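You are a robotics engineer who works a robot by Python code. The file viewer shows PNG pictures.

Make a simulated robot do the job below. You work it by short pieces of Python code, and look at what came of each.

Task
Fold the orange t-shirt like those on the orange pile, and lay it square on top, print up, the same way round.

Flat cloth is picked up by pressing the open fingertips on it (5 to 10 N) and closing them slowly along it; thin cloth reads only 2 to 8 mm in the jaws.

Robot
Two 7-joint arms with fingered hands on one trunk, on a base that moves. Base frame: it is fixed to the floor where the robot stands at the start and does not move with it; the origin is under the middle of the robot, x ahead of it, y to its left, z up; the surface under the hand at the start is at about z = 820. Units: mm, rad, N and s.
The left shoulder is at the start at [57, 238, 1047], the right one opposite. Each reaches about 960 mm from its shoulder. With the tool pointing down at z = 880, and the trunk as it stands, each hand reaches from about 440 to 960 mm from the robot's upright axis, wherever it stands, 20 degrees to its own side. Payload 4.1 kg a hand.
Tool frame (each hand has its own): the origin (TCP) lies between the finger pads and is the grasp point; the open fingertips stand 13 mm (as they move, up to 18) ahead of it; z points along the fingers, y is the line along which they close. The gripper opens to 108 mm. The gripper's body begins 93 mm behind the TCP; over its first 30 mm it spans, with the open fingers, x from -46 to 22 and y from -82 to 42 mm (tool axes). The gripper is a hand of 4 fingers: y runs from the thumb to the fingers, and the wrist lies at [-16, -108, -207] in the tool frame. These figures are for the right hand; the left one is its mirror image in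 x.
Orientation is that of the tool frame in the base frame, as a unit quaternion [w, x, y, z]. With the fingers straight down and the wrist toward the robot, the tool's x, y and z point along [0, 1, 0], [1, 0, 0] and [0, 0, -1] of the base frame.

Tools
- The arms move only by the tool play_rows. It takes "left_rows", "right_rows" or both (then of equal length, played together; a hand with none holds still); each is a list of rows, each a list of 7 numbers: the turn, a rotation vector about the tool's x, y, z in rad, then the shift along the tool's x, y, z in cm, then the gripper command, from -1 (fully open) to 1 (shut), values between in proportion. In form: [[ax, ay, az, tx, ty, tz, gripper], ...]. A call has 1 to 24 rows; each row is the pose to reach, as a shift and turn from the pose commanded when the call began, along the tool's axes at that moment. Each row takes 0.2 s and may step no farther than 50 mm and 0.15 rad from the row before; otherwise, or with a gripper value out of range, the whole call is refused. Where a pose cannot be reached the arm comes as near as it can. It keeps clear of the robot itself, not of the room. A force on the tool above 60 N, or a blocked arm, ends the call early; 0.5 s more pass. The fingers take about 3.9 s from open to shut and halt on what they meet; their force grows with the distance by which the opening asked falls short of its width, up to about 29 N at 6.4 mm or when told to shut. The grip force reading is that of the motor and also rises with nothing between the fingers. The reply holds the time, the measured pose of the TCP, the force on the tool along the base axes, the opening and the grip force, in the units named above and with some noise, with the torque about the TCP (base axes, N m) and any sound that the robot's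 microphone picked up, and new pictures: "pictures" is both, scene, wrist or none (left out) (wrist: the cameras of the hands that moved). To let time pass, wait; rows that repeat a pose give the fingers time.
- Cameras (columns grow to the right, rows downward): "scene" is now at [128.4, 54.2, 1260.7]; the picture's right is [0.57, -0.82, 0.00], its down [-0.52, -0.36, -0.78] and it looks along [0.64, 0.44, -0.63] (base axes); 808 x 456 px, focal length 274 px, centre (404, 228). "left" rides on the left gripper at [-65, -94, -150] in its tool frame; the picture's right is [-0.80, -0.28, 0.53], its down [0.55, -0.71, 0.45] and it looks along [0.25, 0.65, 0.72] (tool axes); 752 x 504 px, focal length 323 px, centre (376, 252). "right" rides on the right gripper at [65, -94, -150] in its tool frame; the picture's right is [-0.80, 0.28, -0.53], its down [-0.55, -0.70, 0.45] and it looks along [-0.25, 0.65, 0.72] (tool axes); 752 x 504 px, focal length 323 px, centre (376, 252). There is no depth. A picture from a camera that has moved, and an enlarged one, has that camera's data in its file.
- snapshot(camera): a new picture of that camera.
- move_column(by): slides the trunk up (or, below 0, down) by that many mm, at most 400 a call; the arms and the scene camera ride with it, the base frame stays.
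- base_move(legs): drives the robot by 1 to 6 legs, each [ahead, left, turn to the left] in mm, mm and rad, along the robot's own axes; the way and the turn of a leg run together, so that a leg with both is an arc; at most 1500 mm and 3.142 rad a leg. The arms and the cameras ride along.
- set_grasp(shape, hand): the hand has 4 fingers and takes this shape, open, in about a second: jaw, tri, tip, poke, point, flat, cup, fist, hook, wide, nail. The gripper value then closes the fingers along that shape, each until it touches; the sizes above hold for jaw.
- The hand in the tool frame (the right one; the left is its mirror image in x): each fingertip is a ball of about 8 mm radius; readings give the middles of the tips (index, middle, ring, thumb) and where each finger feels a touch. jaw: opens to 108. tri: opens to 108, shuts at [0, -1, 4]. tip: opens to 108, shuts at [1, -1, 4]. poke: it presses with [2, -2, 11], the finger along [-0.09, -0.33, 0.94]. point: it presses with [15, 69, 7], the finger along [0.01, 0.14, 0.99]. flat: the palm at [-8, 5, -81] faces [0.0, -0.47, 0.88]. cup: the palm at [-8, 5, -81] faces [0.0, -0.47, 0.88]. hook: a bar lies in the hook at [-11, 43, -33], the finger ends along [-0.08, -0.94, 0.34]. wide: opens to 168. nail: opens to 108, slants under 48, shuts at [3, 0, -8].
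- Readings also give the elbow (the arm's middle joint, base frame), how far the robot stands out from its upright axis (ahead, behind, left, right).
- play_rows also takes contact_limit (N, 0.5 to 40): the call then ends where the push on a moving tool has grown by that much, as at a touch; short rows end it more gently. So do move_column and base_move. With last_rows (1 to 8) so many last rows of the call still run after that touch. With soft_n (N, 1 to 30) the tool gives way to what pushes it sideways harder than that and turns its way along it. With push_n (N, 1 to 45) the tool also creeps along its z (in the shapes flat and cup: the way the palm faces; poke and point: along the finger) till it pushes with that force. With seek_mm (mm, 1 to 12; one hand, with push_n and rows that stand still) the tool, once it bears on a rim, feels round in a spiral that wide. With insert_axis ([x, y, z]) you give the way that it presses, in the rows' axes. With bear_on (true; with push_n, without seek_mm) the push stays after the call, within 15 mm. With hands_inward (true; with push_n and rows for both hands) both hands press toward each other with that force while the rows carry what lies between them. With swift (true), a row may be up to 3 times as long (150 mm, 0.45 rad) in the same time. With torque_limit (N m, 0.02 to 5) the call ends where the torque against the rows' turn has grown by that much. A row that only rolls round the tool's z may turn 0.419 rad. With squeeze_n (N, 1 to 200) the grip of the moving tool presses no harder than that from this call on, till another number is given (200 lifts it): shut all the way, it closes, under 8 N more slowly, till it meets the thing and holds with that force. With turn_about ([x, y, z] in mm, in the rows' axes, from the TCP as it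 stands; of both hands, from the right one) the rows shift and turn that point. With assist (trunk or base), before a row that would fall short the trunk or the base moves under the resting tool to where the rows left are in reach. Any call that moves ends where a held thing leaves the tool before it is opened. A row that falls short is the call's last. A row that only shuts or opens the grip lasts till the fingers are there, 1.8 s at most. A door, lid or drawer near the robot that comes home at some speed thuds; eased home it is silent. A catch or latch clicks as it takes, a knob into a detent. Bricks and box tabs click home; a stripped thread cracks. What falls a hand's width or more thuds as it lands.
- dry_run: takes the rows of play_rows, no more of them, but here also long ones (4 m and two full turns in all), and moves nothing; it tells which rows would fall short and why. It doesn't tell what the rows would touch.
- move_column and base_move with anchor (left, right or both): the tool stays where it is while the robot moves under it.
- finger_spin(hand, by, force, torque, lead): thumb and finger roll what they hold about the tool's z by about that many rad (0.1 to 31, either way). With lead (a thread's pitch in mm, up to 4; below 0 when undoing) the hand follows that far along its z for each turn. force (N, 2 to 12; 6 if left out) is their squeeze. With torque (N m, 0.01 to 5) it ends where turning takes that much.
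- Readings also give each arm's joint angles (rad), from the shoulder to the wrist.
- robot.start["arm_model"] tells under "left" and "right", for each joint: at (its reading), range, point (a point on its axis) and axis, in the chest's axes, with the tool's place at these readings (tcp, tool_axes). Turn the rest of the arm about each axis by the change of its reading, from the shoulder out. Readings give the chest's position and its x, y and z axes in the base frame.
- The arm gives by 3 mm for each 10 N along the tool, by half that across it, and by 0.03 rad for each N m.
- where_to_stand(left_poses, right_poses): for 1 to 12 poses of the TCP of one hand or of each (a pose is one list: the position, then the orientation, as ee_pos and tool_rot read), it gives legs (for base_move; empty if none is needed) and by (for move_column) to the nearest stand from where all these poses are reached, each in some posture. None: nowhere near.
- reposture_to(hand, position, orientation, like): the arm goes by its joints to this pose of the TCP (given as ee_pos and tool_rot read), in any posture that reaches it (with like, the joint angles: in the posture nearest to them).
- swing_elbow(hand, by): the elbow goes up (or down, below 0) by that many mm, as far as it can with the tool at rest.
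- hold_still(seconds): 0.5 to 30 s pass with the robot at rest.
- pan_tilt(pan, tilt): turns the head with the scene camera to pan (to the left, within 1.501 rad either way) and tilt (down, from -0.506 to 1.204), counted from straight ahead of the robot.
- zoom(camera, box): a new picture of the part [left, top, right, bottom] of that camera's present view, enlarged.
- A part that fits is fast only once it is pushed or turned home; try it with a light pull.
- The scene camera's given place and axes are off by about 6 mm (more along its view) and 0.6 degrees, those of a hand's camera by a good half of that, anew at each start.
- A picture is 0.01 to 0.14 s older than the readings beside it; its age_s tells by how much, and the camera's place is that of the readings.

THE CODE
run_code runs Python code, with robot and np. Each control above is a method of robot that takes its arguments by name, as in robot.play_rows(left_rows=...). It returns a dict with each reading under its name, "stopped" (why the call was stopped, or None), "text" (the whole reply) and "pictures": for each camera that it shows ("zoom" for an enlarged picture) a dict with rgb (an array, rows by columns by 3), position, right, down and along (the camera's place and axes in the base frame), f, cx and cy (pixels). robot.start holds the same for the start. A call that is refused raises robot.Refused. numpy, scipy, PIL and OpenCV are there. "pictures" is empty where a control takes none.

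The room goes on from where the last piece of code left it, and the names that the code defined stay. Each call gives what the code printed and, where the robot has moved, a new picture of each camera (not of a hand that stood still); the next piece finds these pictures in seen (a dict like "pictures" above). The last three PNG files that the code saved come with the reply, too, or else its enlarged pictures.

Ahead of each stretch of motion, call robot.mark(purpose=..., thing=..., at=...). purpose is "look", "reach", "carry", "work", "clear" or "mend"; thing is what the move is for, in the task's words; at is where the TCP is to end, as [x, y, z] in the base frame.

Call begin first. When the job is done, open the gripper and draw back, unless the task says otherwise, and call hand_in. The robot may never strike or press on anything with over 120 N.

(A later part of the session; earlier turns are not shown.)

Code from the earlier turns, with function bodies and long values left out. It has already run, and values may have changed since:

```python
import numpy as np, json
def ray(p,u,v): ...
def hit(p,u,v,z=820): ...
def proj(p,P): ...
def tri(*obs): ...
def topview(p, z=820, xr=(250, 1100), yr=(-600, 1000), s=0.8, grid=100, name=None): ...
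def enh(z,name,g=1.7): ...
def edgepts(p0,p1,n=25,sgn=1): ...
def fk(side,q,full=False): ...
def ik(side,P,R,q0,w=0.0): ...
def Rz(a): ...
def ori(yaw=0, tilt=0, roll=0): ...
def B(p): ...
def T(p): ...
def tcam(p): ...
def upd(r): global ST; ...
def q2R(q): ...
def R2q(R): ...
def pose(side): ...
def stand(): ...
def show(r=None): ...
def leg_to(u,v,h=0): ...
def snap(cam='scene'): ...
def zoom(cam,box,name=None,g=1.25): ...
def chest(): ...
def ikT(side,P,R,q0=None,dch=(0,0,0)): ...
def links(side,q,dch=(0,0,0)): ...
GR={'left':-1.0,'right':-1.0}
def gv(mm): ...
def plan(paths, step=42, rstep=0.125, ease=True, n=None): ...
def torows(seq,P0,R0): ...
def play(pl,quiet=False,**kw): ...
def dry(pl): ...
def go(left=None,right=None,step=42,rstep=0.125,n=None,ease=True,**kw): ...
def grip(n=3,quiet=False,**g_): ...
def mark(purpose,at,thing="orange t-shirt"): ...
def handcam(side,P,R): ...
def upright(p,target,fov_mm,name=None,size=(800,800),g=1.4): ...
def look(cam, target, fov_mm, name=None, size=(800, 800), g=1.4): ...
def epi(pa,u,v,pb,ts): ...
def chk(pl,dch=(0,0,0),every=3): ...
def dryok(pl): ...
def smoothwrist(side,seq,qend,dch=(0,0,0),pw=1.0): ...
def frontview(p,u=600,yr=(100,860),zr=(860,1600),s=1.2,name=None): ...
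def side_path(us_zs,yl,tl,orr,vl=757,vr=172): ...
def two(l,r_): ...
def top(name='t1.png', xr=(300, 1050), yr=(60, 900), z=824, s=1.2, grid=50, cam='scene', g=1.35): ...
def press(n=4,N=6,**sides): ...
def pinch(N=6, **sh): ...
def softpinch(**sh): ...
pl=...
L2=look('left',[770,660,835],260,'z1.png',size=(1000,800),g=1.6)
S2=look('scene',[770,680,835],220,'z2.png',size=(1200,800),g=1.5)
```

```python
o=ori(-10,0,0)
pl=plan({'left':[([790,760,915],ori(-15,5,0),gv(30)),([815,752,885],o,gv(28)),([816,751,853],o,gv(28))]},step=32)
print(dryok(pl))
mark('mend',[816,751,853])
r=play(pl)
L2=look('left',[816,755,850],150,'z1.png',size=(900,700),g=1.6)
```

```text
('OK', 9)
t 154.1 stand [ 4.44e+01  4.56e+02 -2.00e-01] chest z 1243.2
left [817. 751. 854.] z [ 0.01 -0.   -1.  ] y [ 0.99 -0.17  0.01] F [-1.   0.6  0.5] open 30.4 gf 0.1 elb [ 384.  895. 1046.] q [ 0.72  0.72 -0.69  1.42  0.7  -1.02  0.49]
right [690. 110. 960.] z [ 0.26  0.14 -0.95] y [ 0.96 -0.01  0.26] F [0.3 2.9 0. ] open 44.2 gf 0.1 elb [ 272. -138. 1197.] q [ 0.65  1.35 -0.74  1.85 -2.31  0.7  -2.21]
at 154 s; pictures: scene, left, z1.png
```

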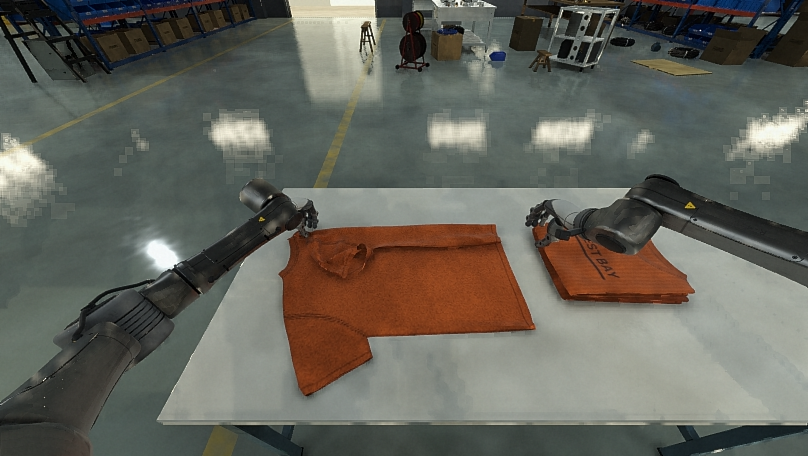

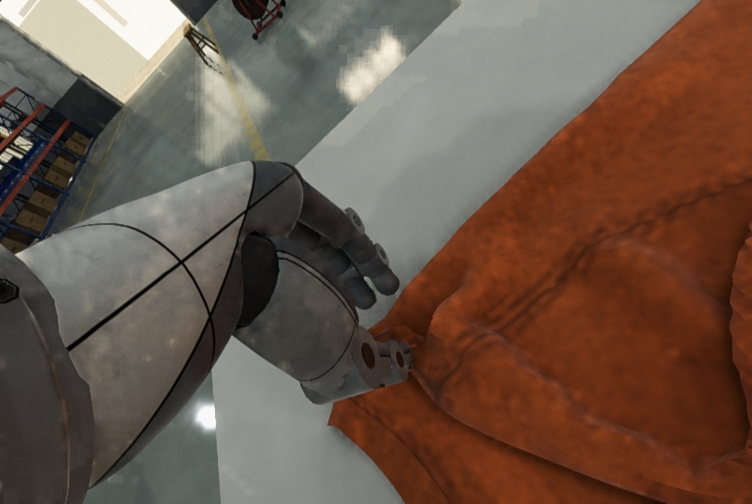

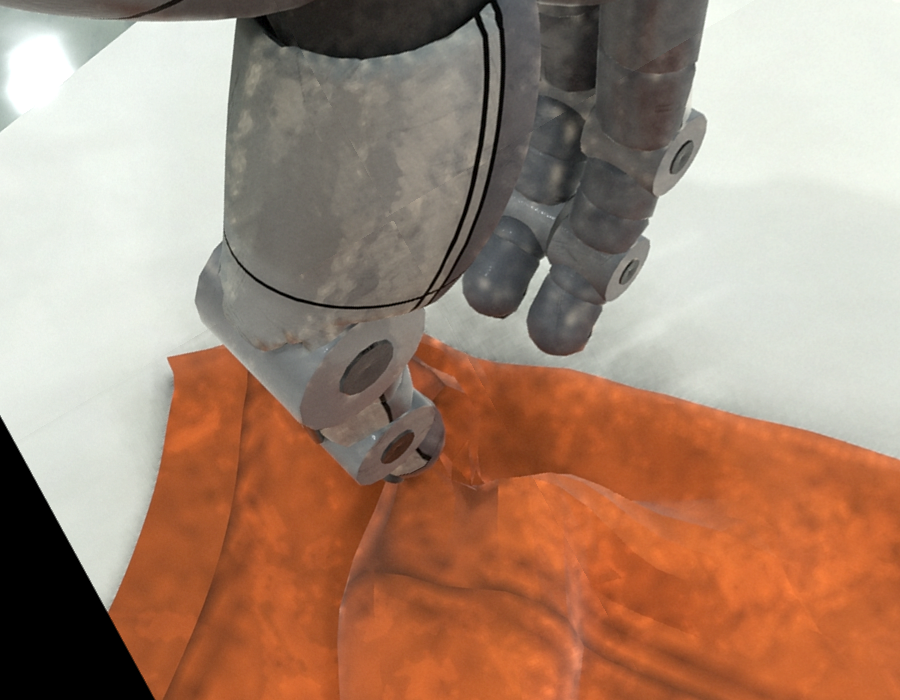

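```python
P,R=pose('left')
r=go(left=[(P+[-4,-2,-9],R,gv(30))],step=10,quiet=True)
r=softpinch(left=-10)
L2=look('left',[805,752,845],170,'z1.png',size=(900,700),g=1.6)
S2=look('scene',[800,760,845],150,'z2.png',size=(900,600),g=1.5)
```

```text
t 157.1 stand [ 4.44e+01  4.56e+02 -2.00e-01] chest z 1243.2
left [803. 751. 845.] z [ 0.01 -0.   -1.  ] y [ 0.99 -0.17  0.01] F [ 1.5  1.  -0.1] open 0.7 gf 29.3 elb [ 373.  902. 1039.] q [ 0.68  0.73 -0.68  1.47  0.67 -1.02  0.51]
right [690. 110. 960.] z [ 0.26  0.14 -0.95] y [ 0.96 -0.01  0.26] F [0.4 2.8 0.1] open 44.2 gf 0.1 elb [ 272. -138. 1197.] q [ 0.65  1.35 -0.74  1.85 -2.31  0.7  -2.21]
at 157 s; pictures: scene, left, z1.png, z2.png
```

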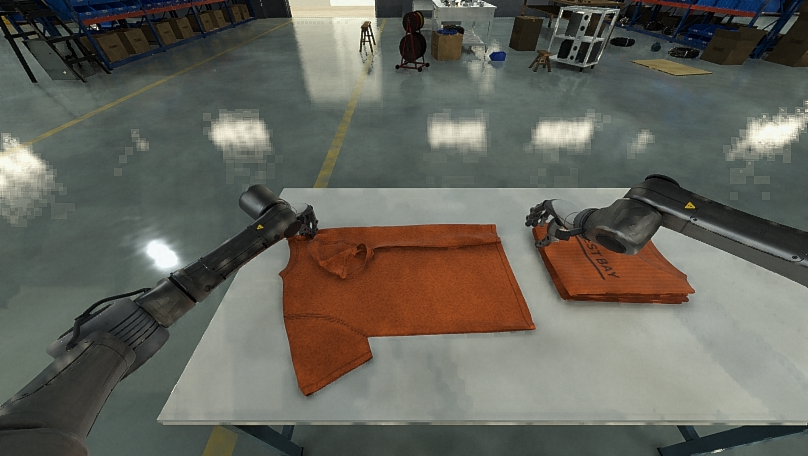

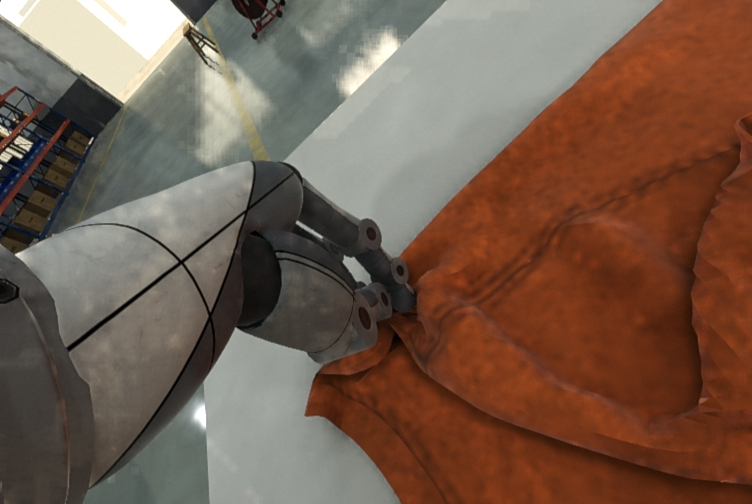

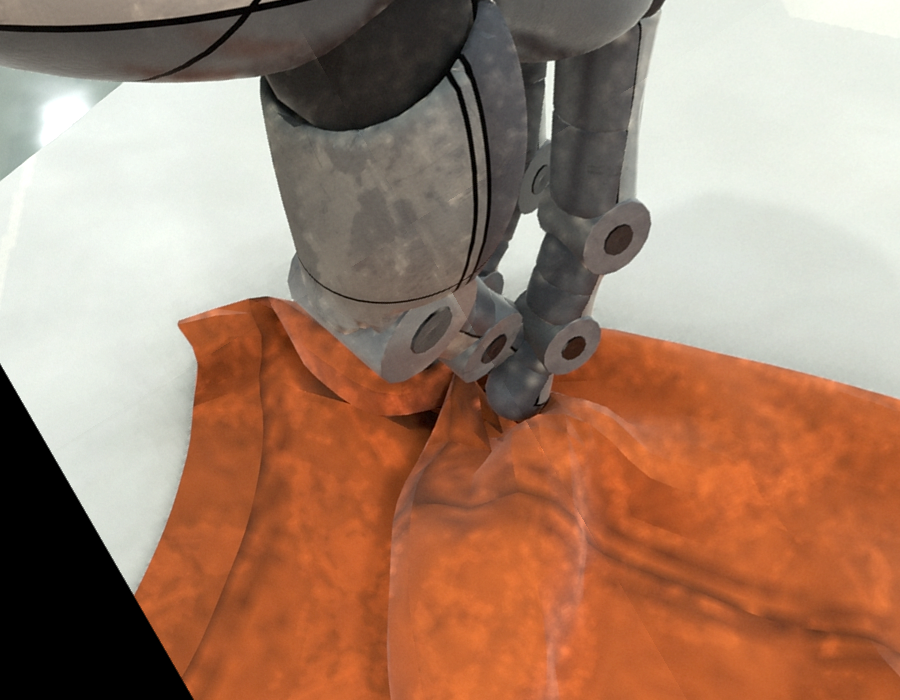

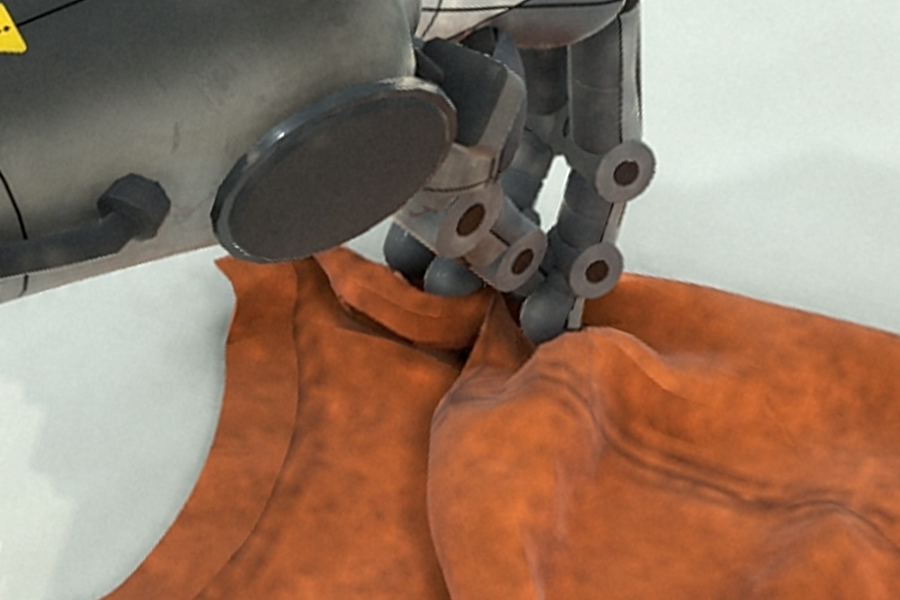

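```python
pl=plan({'left':[([835,762,866],ori(-10,3,0),1),([886,778,856],ori(-10,8,0),1),([868,776,856],ori(-10,10,0),1),([852,772,846],ori(-10,12,0),1)]},step=16)
print(dryok(pl))
mark('mend',[852,772,846])
r=play(pl)
L2=look('left',[830,760,835],200,'z1.png',size=(900,700),g=1.6)
tv=top(xr=(600,950),yr=(480,880),s=2.2)
```

```text
('OK', 10)
STOPPED stopped in row 3 (left hand): the held thing left the tool; the commanded pose is now the measured one
t 158.2 stand [ 4.44e+01  4.56e+02 -2.00e-01] chest z 1243.2
left [830. 760. 865.] z [ 0.04 -0.01 -1.  ] y [ 0.98 -0.17  0.04] F [-1.6  0.4  0.5] open 0.0 gf 26.6 elb [ 387.  897. 1051.] q [ 0.73  0.72 -0.67  1.4   0.7  -0.99  0.46]
right [690. 110. 959.] z [ 0.26  0.14 -0.95] y [ 0.96 -0.01  0.26] F [0.4 2.8 0.1] open 44.2 gf 0.0 elb [ 272. -138. 1197.] q [ 0.65  1.35 -0.74  1.85 -2.31  0.7  -2.21]
at 158 s; pictures: scene, left, z1.png, t1.png
```

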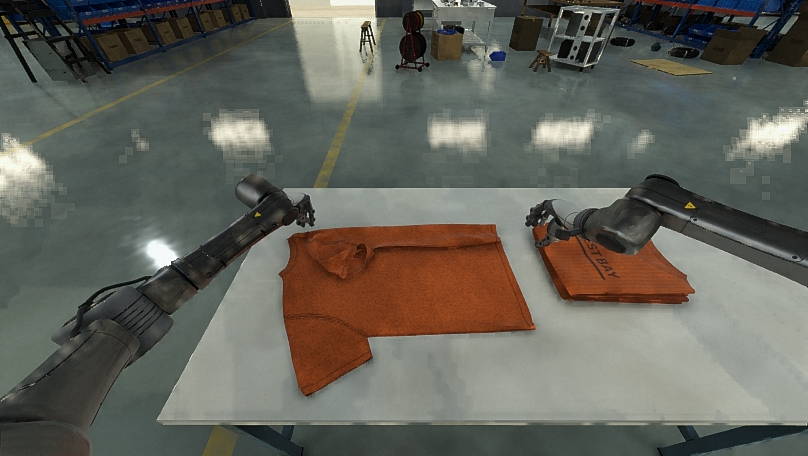

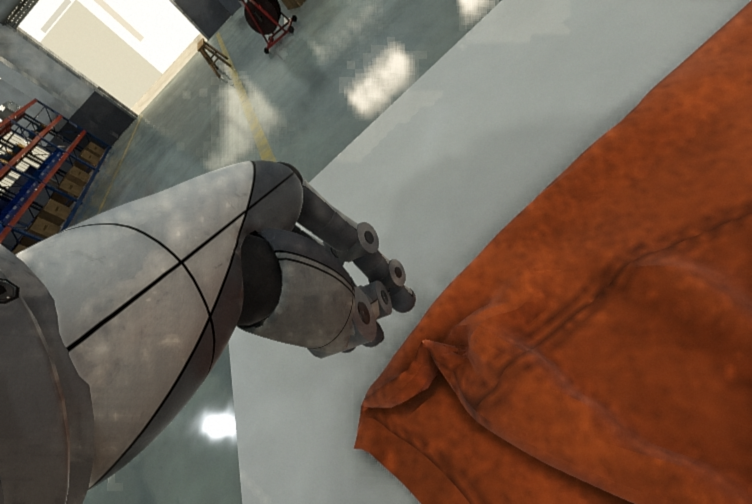

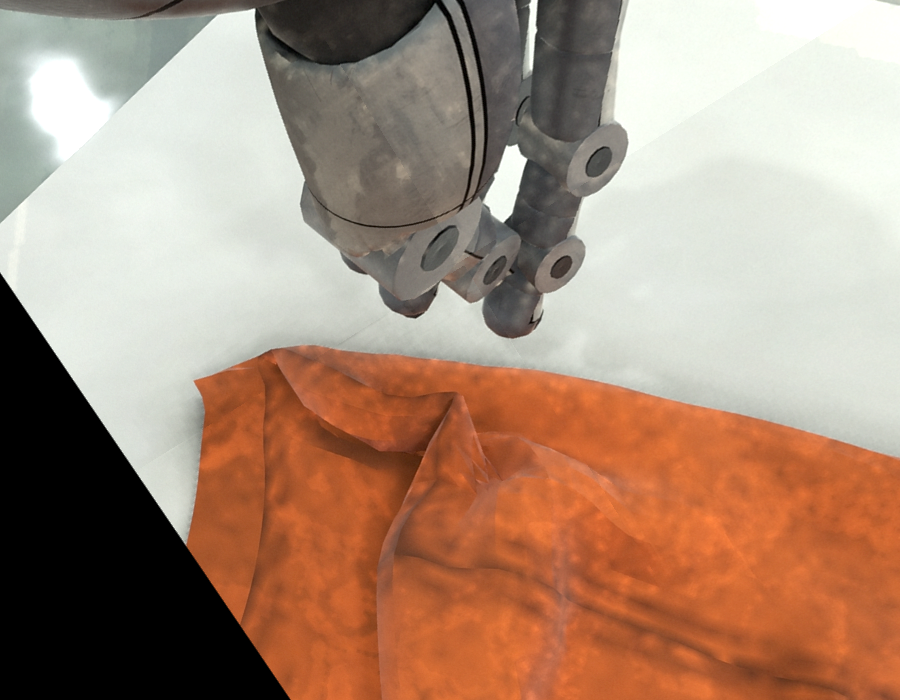

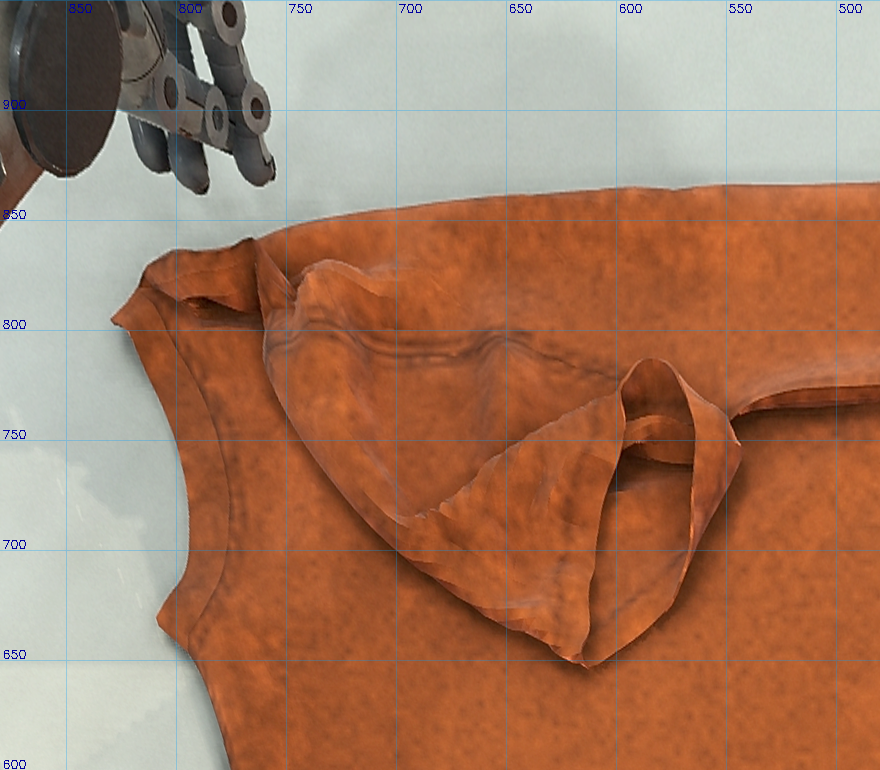

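```python
o=ori(-72,0,10)
pl=plan({'left':[([782,744,875],o,gv(48)),([780,742,839],o,gv(48))]},step=26,rstep=0.13)
print(dryok(pl))
pl2=plan({'left':[([782,744,875],o,gv(48)),([780,742,839],o,gv(48)),([845,760,868],ori(-60,0,15),1)]},step=26);print(dryok(pl2))
mark('mend',[780,742,839])
r=play(pl)
L2=look('left',[780,742,840],170,'z1.png',size=(900,700),g=1.6)
S2=look('scene',[780,742,840],150,'z2.png',size=(900,600),g=1.5)
```

```text
('OK', 11)
('OK', 15)
t 160.8 stand [ 4.44e+01  4.56e+02 -2.00e-01] chest z 1243.2
left [780. 742. 840.] z [ 0.17  0.05 -0.98] y [ 0.31 -0.95  0.  ] F [0.6 0.8 1.4] open 45.2 gf 0.1 elb [ 391.  921. 1088.] q [ 0.79  0.83 -0.75  1.35  1.49 -1.   -0.92]
right [690. 110. 960.] z [ 0.26  0.14 -0.95] y [ 0.96 -0.01  0.26] F [ 0.9  2.2 -0.3] open 44.2 gf 0.1 elb [ 272. -138. 1197.] q [ 0.65  1.35 -0.74  1.86 -2.31  0.7  -2.21]
at 161 s; pictures: scene, left, z1.png, z2.png
```

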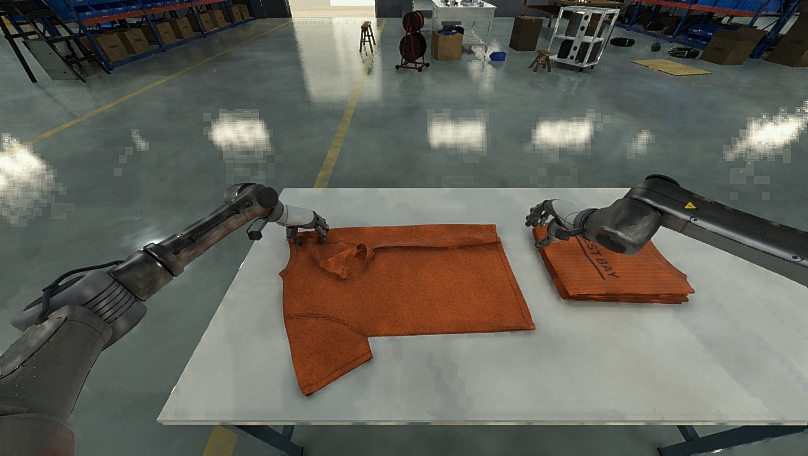

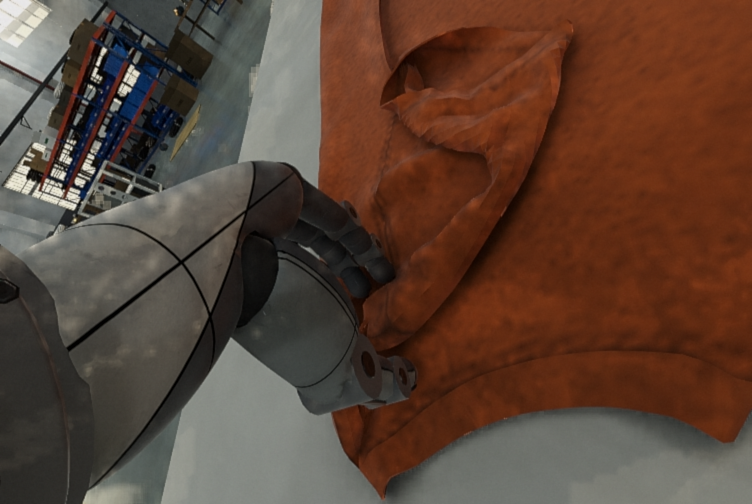

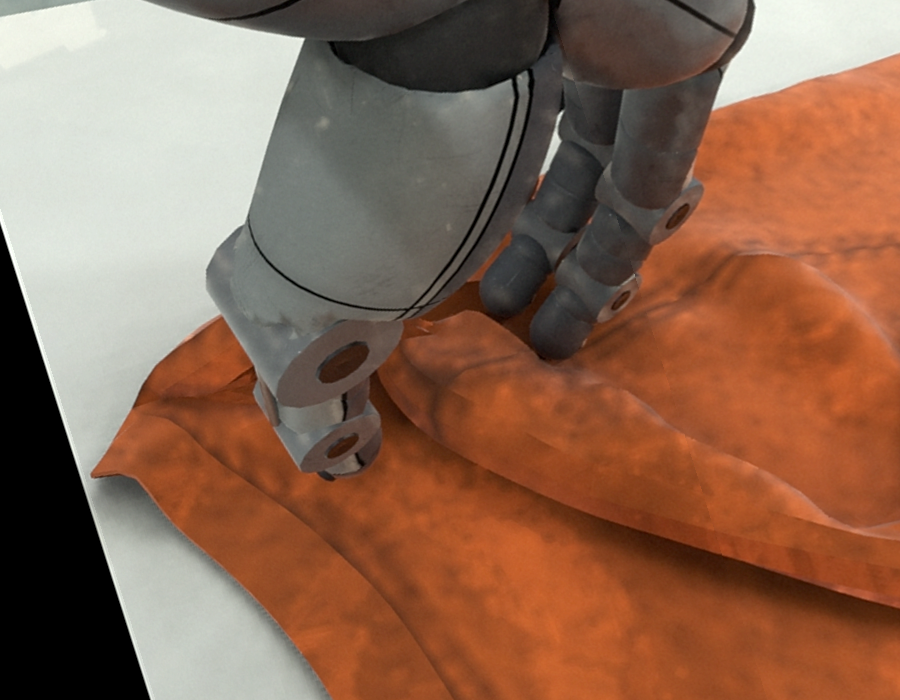

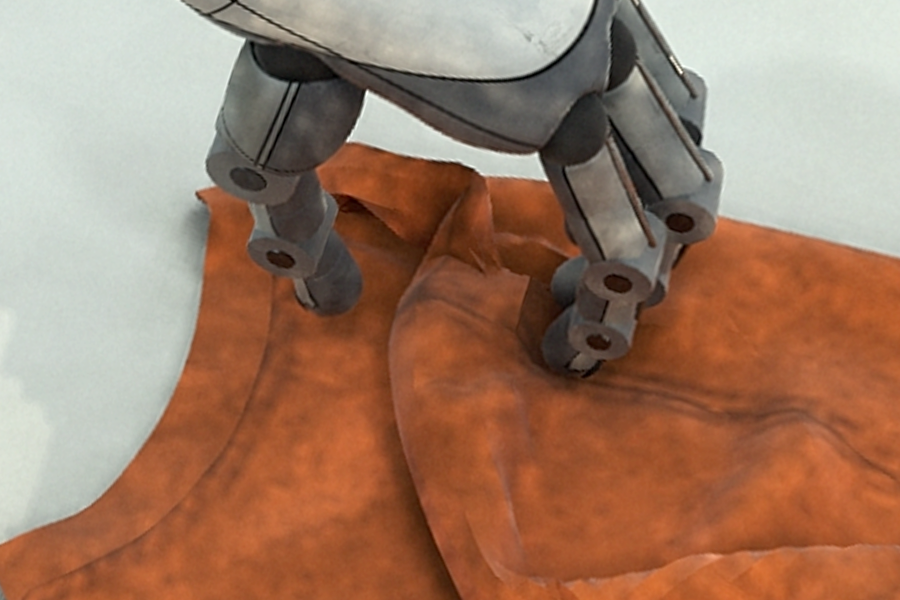

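```python
r=softpinch(left=5)
pl=plan({'left':[([805,748,872],ori(-70,0,12),1),([858,765,872],ori(-65,0,15),1)]},step=16)
print(dryok(pl))
mark('mend',[815,750,843])
r=play(pl)
L2=look('left',[840,770,840],220,'z1.png',size=(900,700),g=1.6)
tv=top(xr=(600,950),yr=(480,880),s=2.2)
```

```text
STOPPED stopped in row 6 (left hand): the held thing left the tool; the commanded pose is now the measured one
t 163.5 stand [ 4.44e+01  4.56e+02 -2.00e-01] chest z 1243.2
left [781. 739. 840.] z [ 0.17  0.05 -0.98] y [ 0.31 -0.95  0.  ] F [-0.2  1.7 -0.3] open 17.9 gf 8.7 elb [ 392.  920. 1087.] q [ 0.8   0.82 -0.75  1.35  1.48 -1.   -0.92]
right [690. 110. 960.] z [ 0.26  0.14 -0.95] y [ 0.96 -0.01  0.26] F [ 0.9  2.2 -0.3] open 44.2 gf 0.1 elb [ 272. -138. 1197.] q [ 0.65  1.35 -0.74  1.85 -2.31  0.7  -2.21]
('OK', 8)
t 166.0 stand [ 4.44e+01  4.56e+02 -2.00e-01] chest z 1243.2
left [858. 765. 872.] z [ 0.24  0.11 -0.97] y [ 0.42 -0.91  0.  ] F [-1.3 -1.1 -0.1] open 0.0 gf 29.0 elb [ 432.  884. 1109.] q [ 0.93  0.74 -0.74  1.09  1.44 -0.96 -0.96]
right [690. 110. 960.] z [ 0.26  0.14 -0.95] y [ 0.96 -0.01  0.26] F [ 0.9  1.9 -0.7] open 44.2 gf 0.1 elb [ 272. -138. 1197.] q [ 0.65  1.35 -0.74  1.86 -2.31  0.7  -2.21]
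at 166 s; pictures: scene, left, z1.png, t1.png
```

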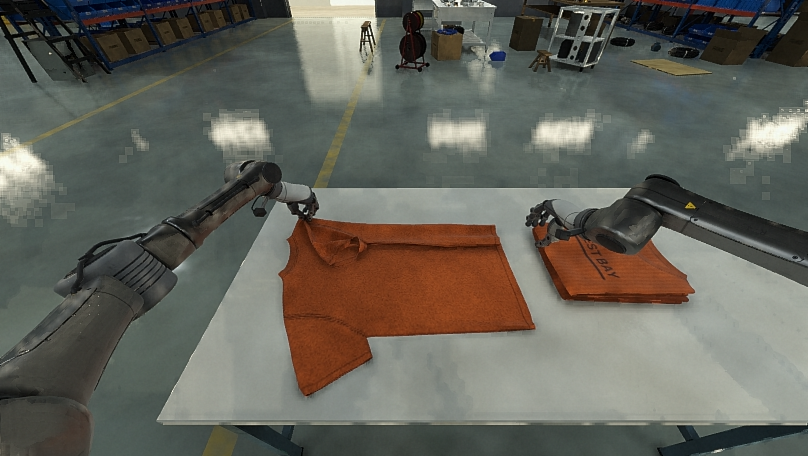

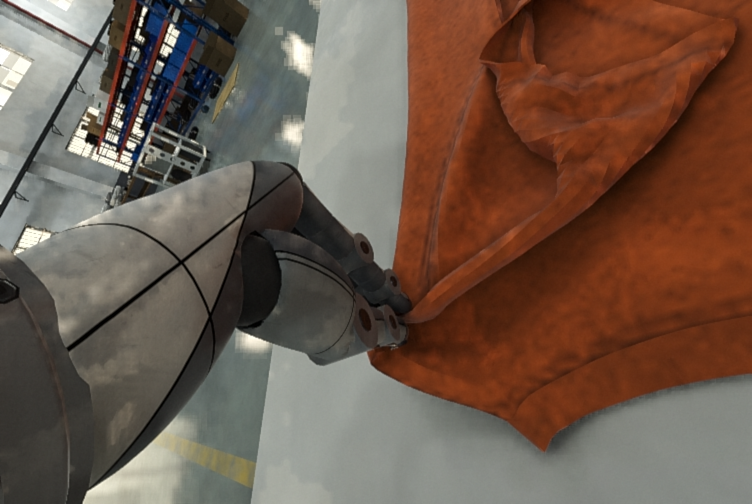

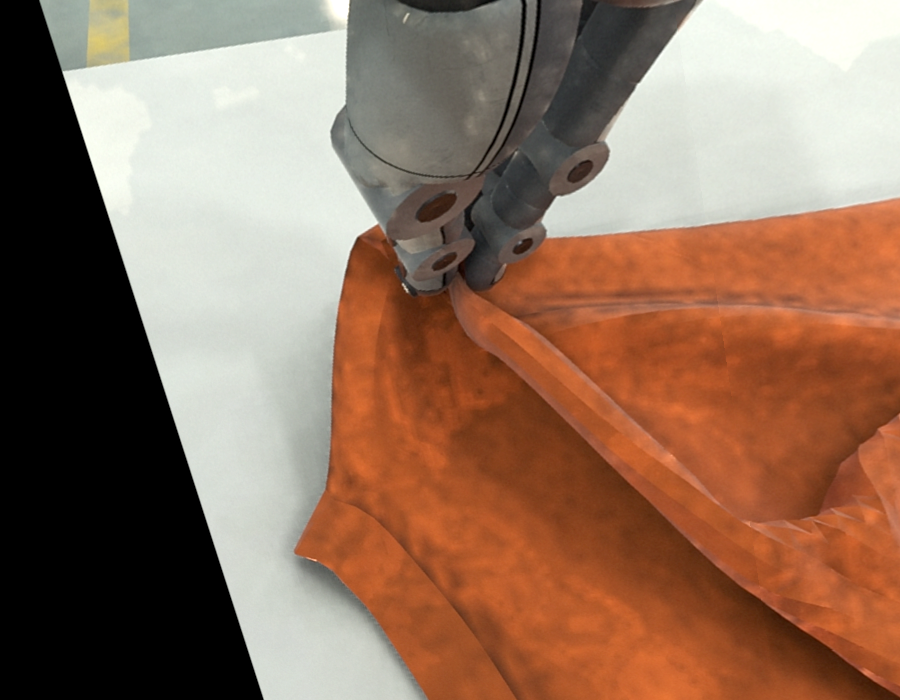

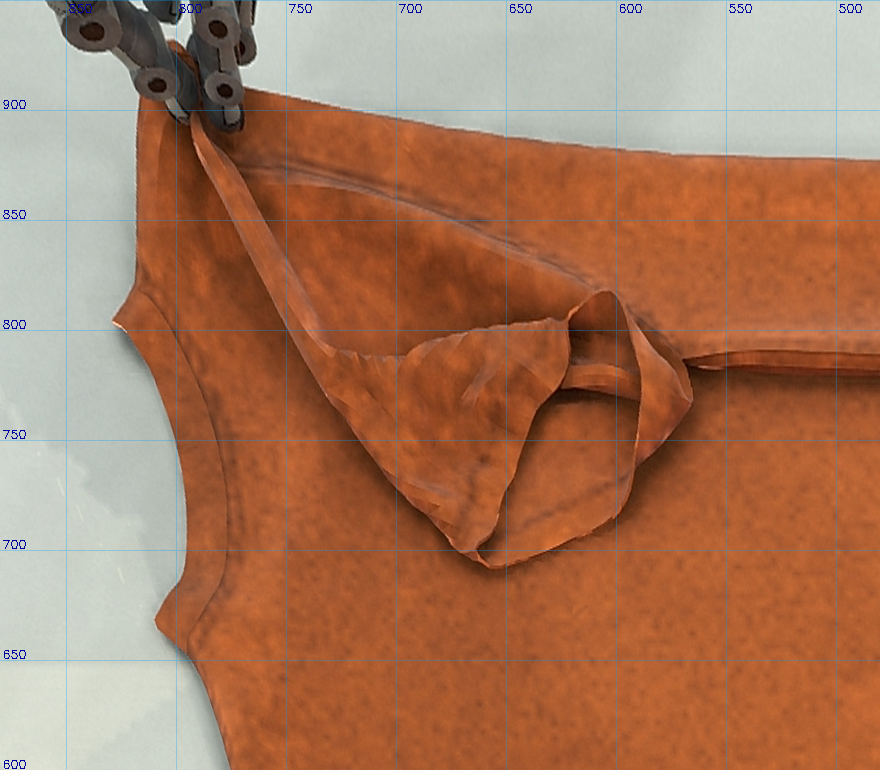

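```python
pl=plan({'left':[([855,760,855],ori(-65,0,15),1),([828,754,843],ori(-68,0,18),1)]},step=12)
r=play(pl,quiet=True)
r=grip(left=gv(28),n=1,quiet=True)
mark('mend',[760,590,880])
r=go(left=[([822,753,880],ori(-68,0,15),gv(32)),([760,640,925],ori(-60,5,5),gv(44))],step=30)
tv=top(xr=(600,950),yr=(480,880),s=2.2)
L2=look('left',[760,590,840],200,'z1.png',size=(900,700),g=1.6)
S2=look('scene',[760,600,840],150,'z2.png',size=(900,600),g=1.5)
```

```text
t 171.3 stand [ 4.44e+01  4.56e+02 -2.00e-01] chest z 1242.6
left [760. 640. 925.] z [ 0.12 -0.03 -0.99] y [ 0.5  -0.86  0.08] F [ 1.9  0.4 -1.1] open 44.2 gf 0.1 elb [ 395.  921. 1093.] q [ 0.81  0.83 -0.74  1.68  1.26 -1.   -0.29]
right [690. 110. 960.] z [ 0.26  0.14 -0.95] y [ 0.96 -0.01  0.26] F [ 1.   2.  -0.5] open 44.2 gf 0.1 elb [ 272. -138. 1197.] q [ 0.65  1.35 -0.74  1.85 -2.31  0.71 -2.21]
at 171 s; pictures: scene, left, t1.png, z1.png, z2.png
```

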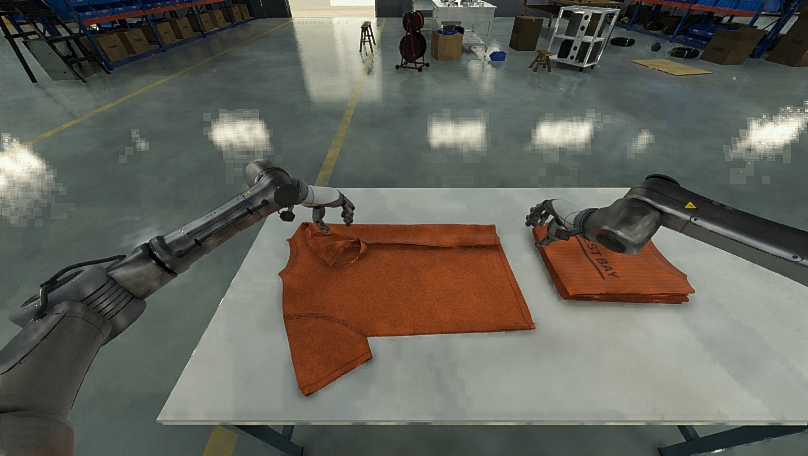

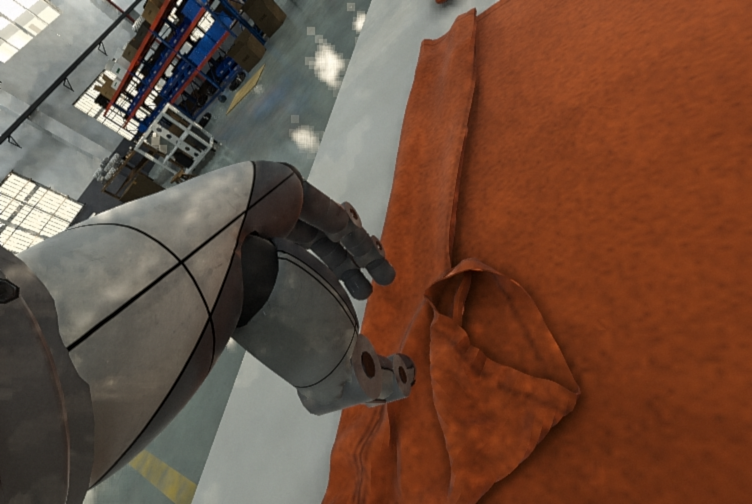

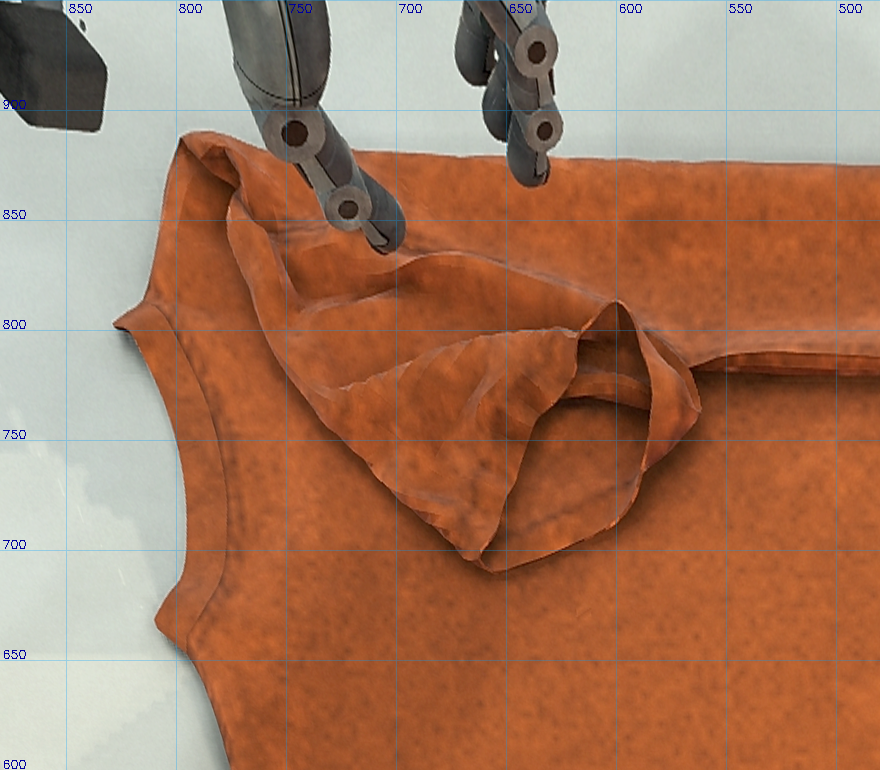

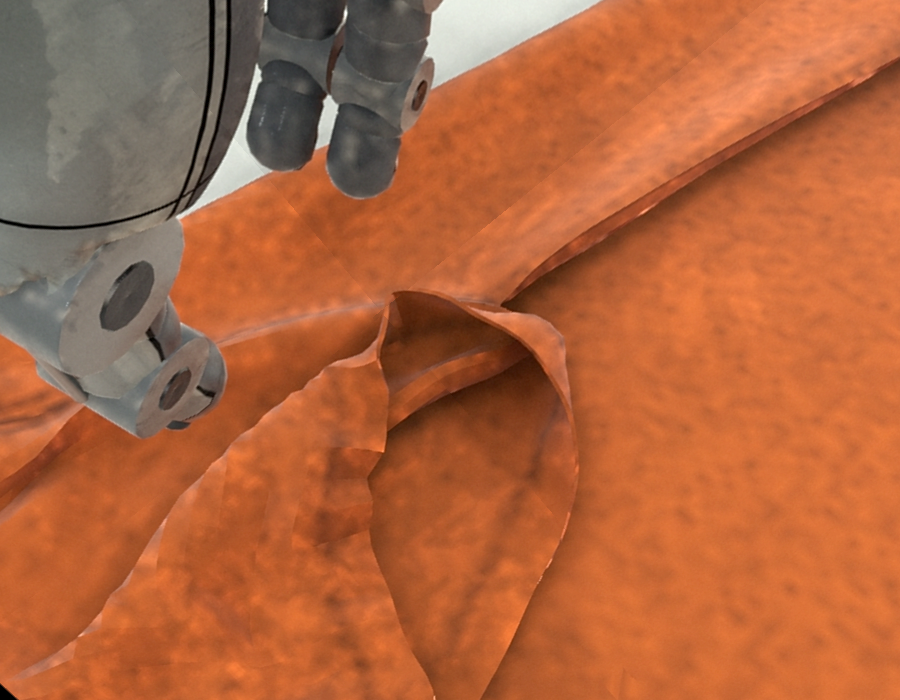

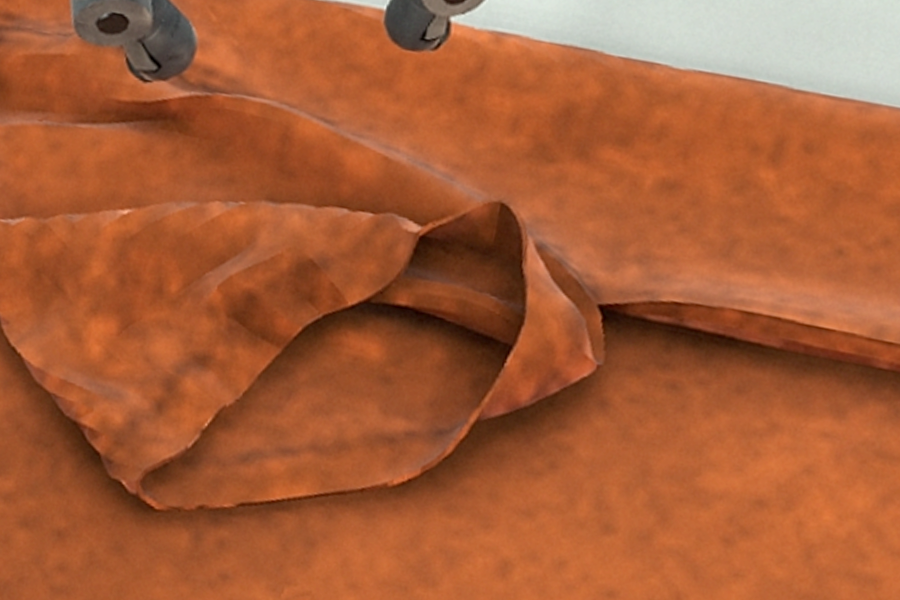

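```python
print(tri((L2,400,292),(S2,498,203)),tri((L2,503,305),(S2,600,305)),tri((L2,565,345),(S2,600,365)))
o=ori(-70,0,5)
pl=plan({'left':[([765,590,885],o,gv(46)),([764,586,847],o,gv(46))]},step=24)
print(dryok(pl))
mark('mend',[764,586,847])
r=play(pl)
L2=look('left',[765,586,845],170,'z1.png',size=(900,700),g=1.6)
```

```text
(array([778.3, 593.5, 855.4]), array([2.3, 2.3])) (array([766.4, 564.4, 837.9]), array([2.6, 2.6])) (array([744.2, 560.2, 838.9]), array([3.8, 3.8]))
('OK', 6)
t 173.0 stand [ 4.44e+01  4.56e+02 -2.00e-01] chest z 1242.6
left [765. 586. 847.] z [ 0.08  0.03 -1.  ] y [ 0.35 -0.94  0.  ] F [0.  0.3 1.6] open 45.9 gf 0.1 elb [ 425.  861. 1070.] q [ 0.86  0.66 -0.86  1.46  1.28 -1.   -0.51]
right [690. 110. 960.] z [ 0.26  0.14 -0.95] y [ 0.96 -0.01  0.26] F [ 0.9  2.5 -0.6] open 44.2 gf 0.0 elb [ 272. -138. 1197.] q [ 0.65  1.35 -0.74  1.86 -2.31  0.71 -2.21]
at 173 s; pictures: scene, left, z1.png
```

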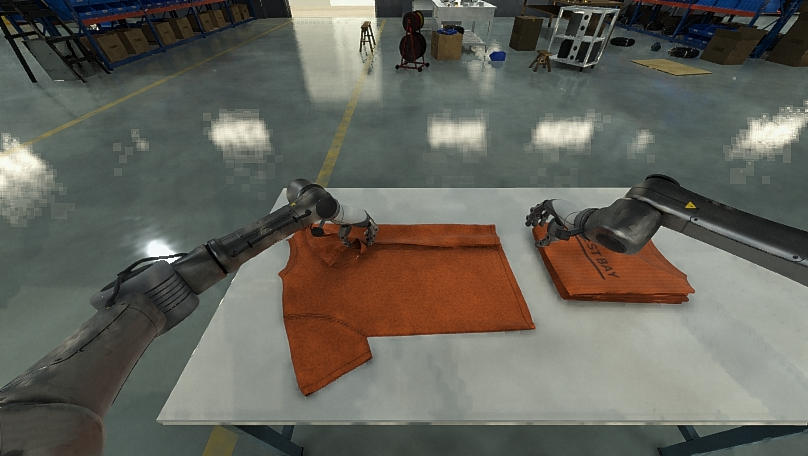

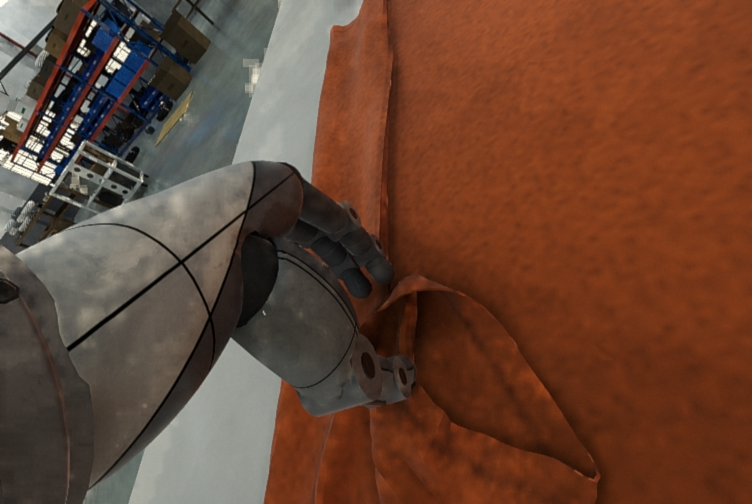

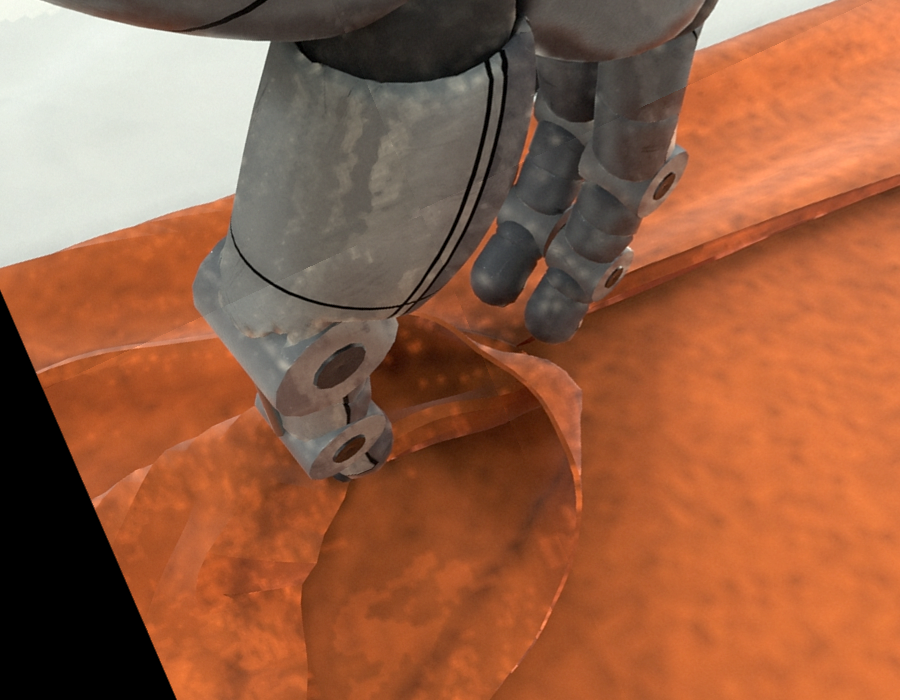

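```python
P,R=pose('left');n=9
r=play({'left':[(P+np.array([7,2,-2.])*min(1,(i+1)/4),R,GR['left']+(1-GR['left'])*min(1,(i+1)/n)) for i in range(n+3)]})
if r['stopped']: r=grip(left=1.0,n=1)
mark('mend',[708,562,846])
r=go(left=[([755,582,866],ori(-68,3,10),1),([708,562,848],ori(-62,8,20),1)],step=14)
L2=look('left',[730,590,840],220,'z1.png',size=(900,700),g=1.6)
tv=top(xr=(600,950),yr=(480,880),s=2.2)
```

```text
t 177.0 stand [ 4.44e+01  4.56e+02 -2.00e-01] chest z 1242.6
left [772. 588. 845.] z [ 0.08  0.03 -1.  ] y [ 0.35 -0.94 -0.  ] F [-0.8 -0.2  2.2] open 6.1 gf 29.2 elb [ 428.  857. 1071.] q [ 0.87  0.65 -0.86  1.43  1.29 -1.   -0.54]
right [690. 110. 959.] z [ 0.26  0.14 -0.95] y [ 0.96 -0.01  0.26] F [ 0.9  2.5 -0.7] open 44.2 gf 0.0 elb [ 272. -138. 1197.] q [ 0.65  1.35 -0.74  1.86 -2.31  0.71 -2.21]
t 179.3 stand [ 4.44e+01  4.56e+02 -2.00e-01] chest z 1243.6
left [708. 562. 849.] z [ 0.36  0.04 -0.93] y [ 0.47 -0.87  0.14] F [1.  0.9 0.7] open 0.0 gf 28.9 elb [344. 888. 999.] q [ 0.57  0.67 -0.84  1.86  0.58 -0.87 -0.07]
right [690. 110. 959.] z [ 0.26  0.14 -0.95] y [ 0.96 -0.01  0.26] F [-0.1  1.2 -0.9] open 44.2 gf 0.1 elb [ 272. -137. 1197.] q [ 0.65  1.35 -0.75  1.85 -2.31  0.7  -2.21]
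at 179 s; pictures: scene, left, z1.png, t1.png
```

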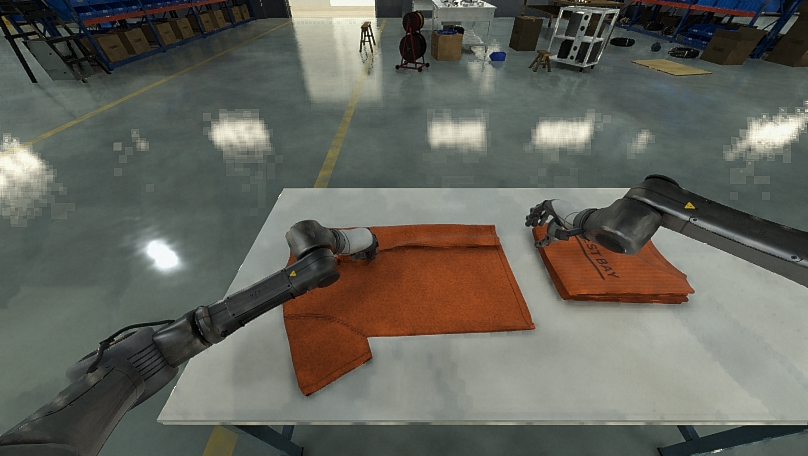

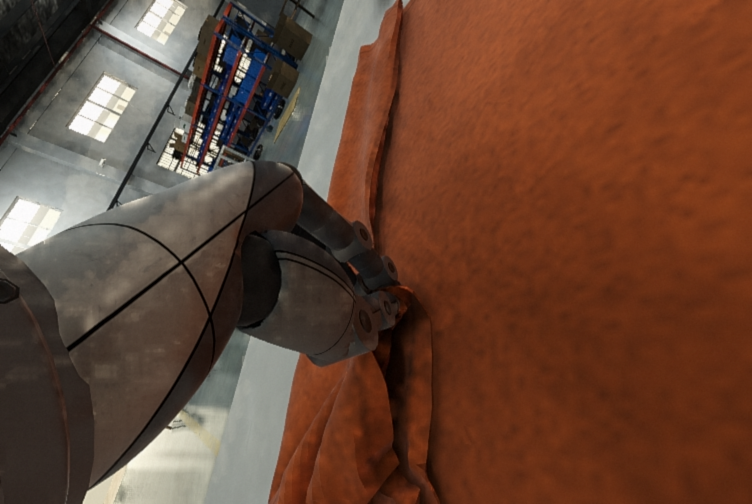

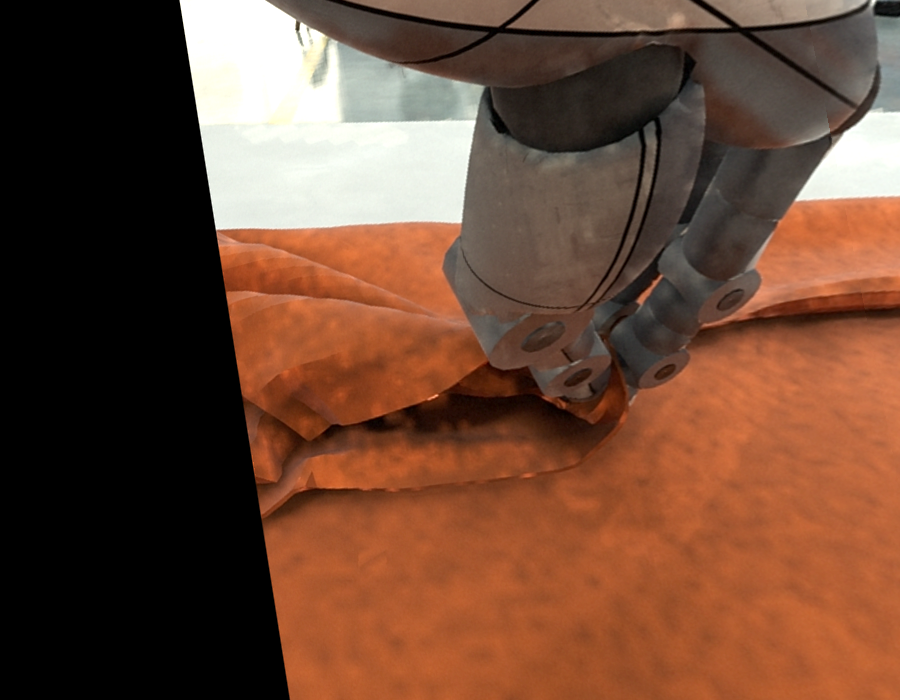

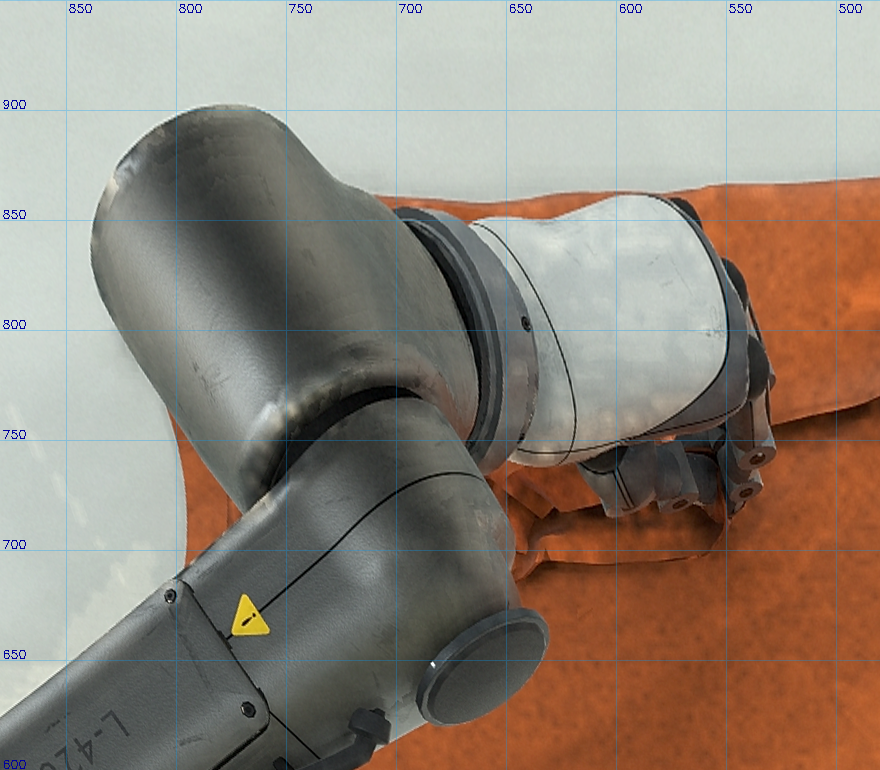

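```python
P,R=pose('left')
mark('clear',[700,565,890])
r=go(left=[(P+[14,0,-2],R,gv(6))],step=10,quiet=True)
r=grip(left=gv(26),n=1,quiet=True)
oLs=ori(10,0,0);oRh=ori(0,0,0)
pl=plan({'left':[([708,562,890],ori(-55,8,15),gv(32)),([520,640,935],ori(-15,0,0),gv(36)),([395,640,890],oLs,gv(36))],
         'right':[([670,115,955],ori(0,12,6),gv(42)),([580,145,925],ori(0,5,2),gv(36)),([527,158,885],oRh,gv(36))]},step=38)
print(dryok(pl));chk(pl,every=5)
```

```text
("left hand would fall short: row 10, 11, 12, 13 (row 10: the arm would meet the robot's body; short by 14.0 mm and 0.052 rad; the last pose is in reach", 13)
left 0 [718. 561. 865.] [ 0.61  0.66 -0.82  1.84  0.62 -0.91 -0.04] 0.0 0.0 elb [ 356.  882. 1008.]
left 5 [598. 617. 929.] [ 0.42  0.72 -0.64  2.3   0.46 -1.43  0.55] 0.0 0.0 elb [293. 915. 986.]
left 10 [436. 640. 911.] [-0.09 -0.35 -0.3   2.46 -0.51 -1.78 -0.1 ] 21.9 0.04 elb [116. 549. 887.]
left 12 [395. 640. 890.] [-0.34 -0.35 -0.46  2.46 -0.66 -1.6   0.06] 26.4 0.05 elb [ 38. 542. 898.]
right 0 [682. 112. 958.] [ 0.66  1.34 -0.75  1.87 -2.31  0.75 -2.21] 0.0 0.0 elb [ 277. -140. 1195.]
right 5 [612. 135. 938.] [ 0.64  1.37 -0.76  2.07 -2.36  0.95 -2.1 ] 0.0 0.0 elb [ 268. -144. 1198.]
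right 10 [544. 154. 900.] [ 0.58  1.34 -0.8   2.21 -2.44  1.11 -2.01] 0.0 0.0 elb [ 263. -143. 1181.]
right 12 [527. 158. 885.] [ 0.56  1.32 -0.82  2.24 -2.46  1.14 -1.99] 0.0 0.0 elb [ 262. -142. 1173.]
at 182 s; pictures: scene, left
```

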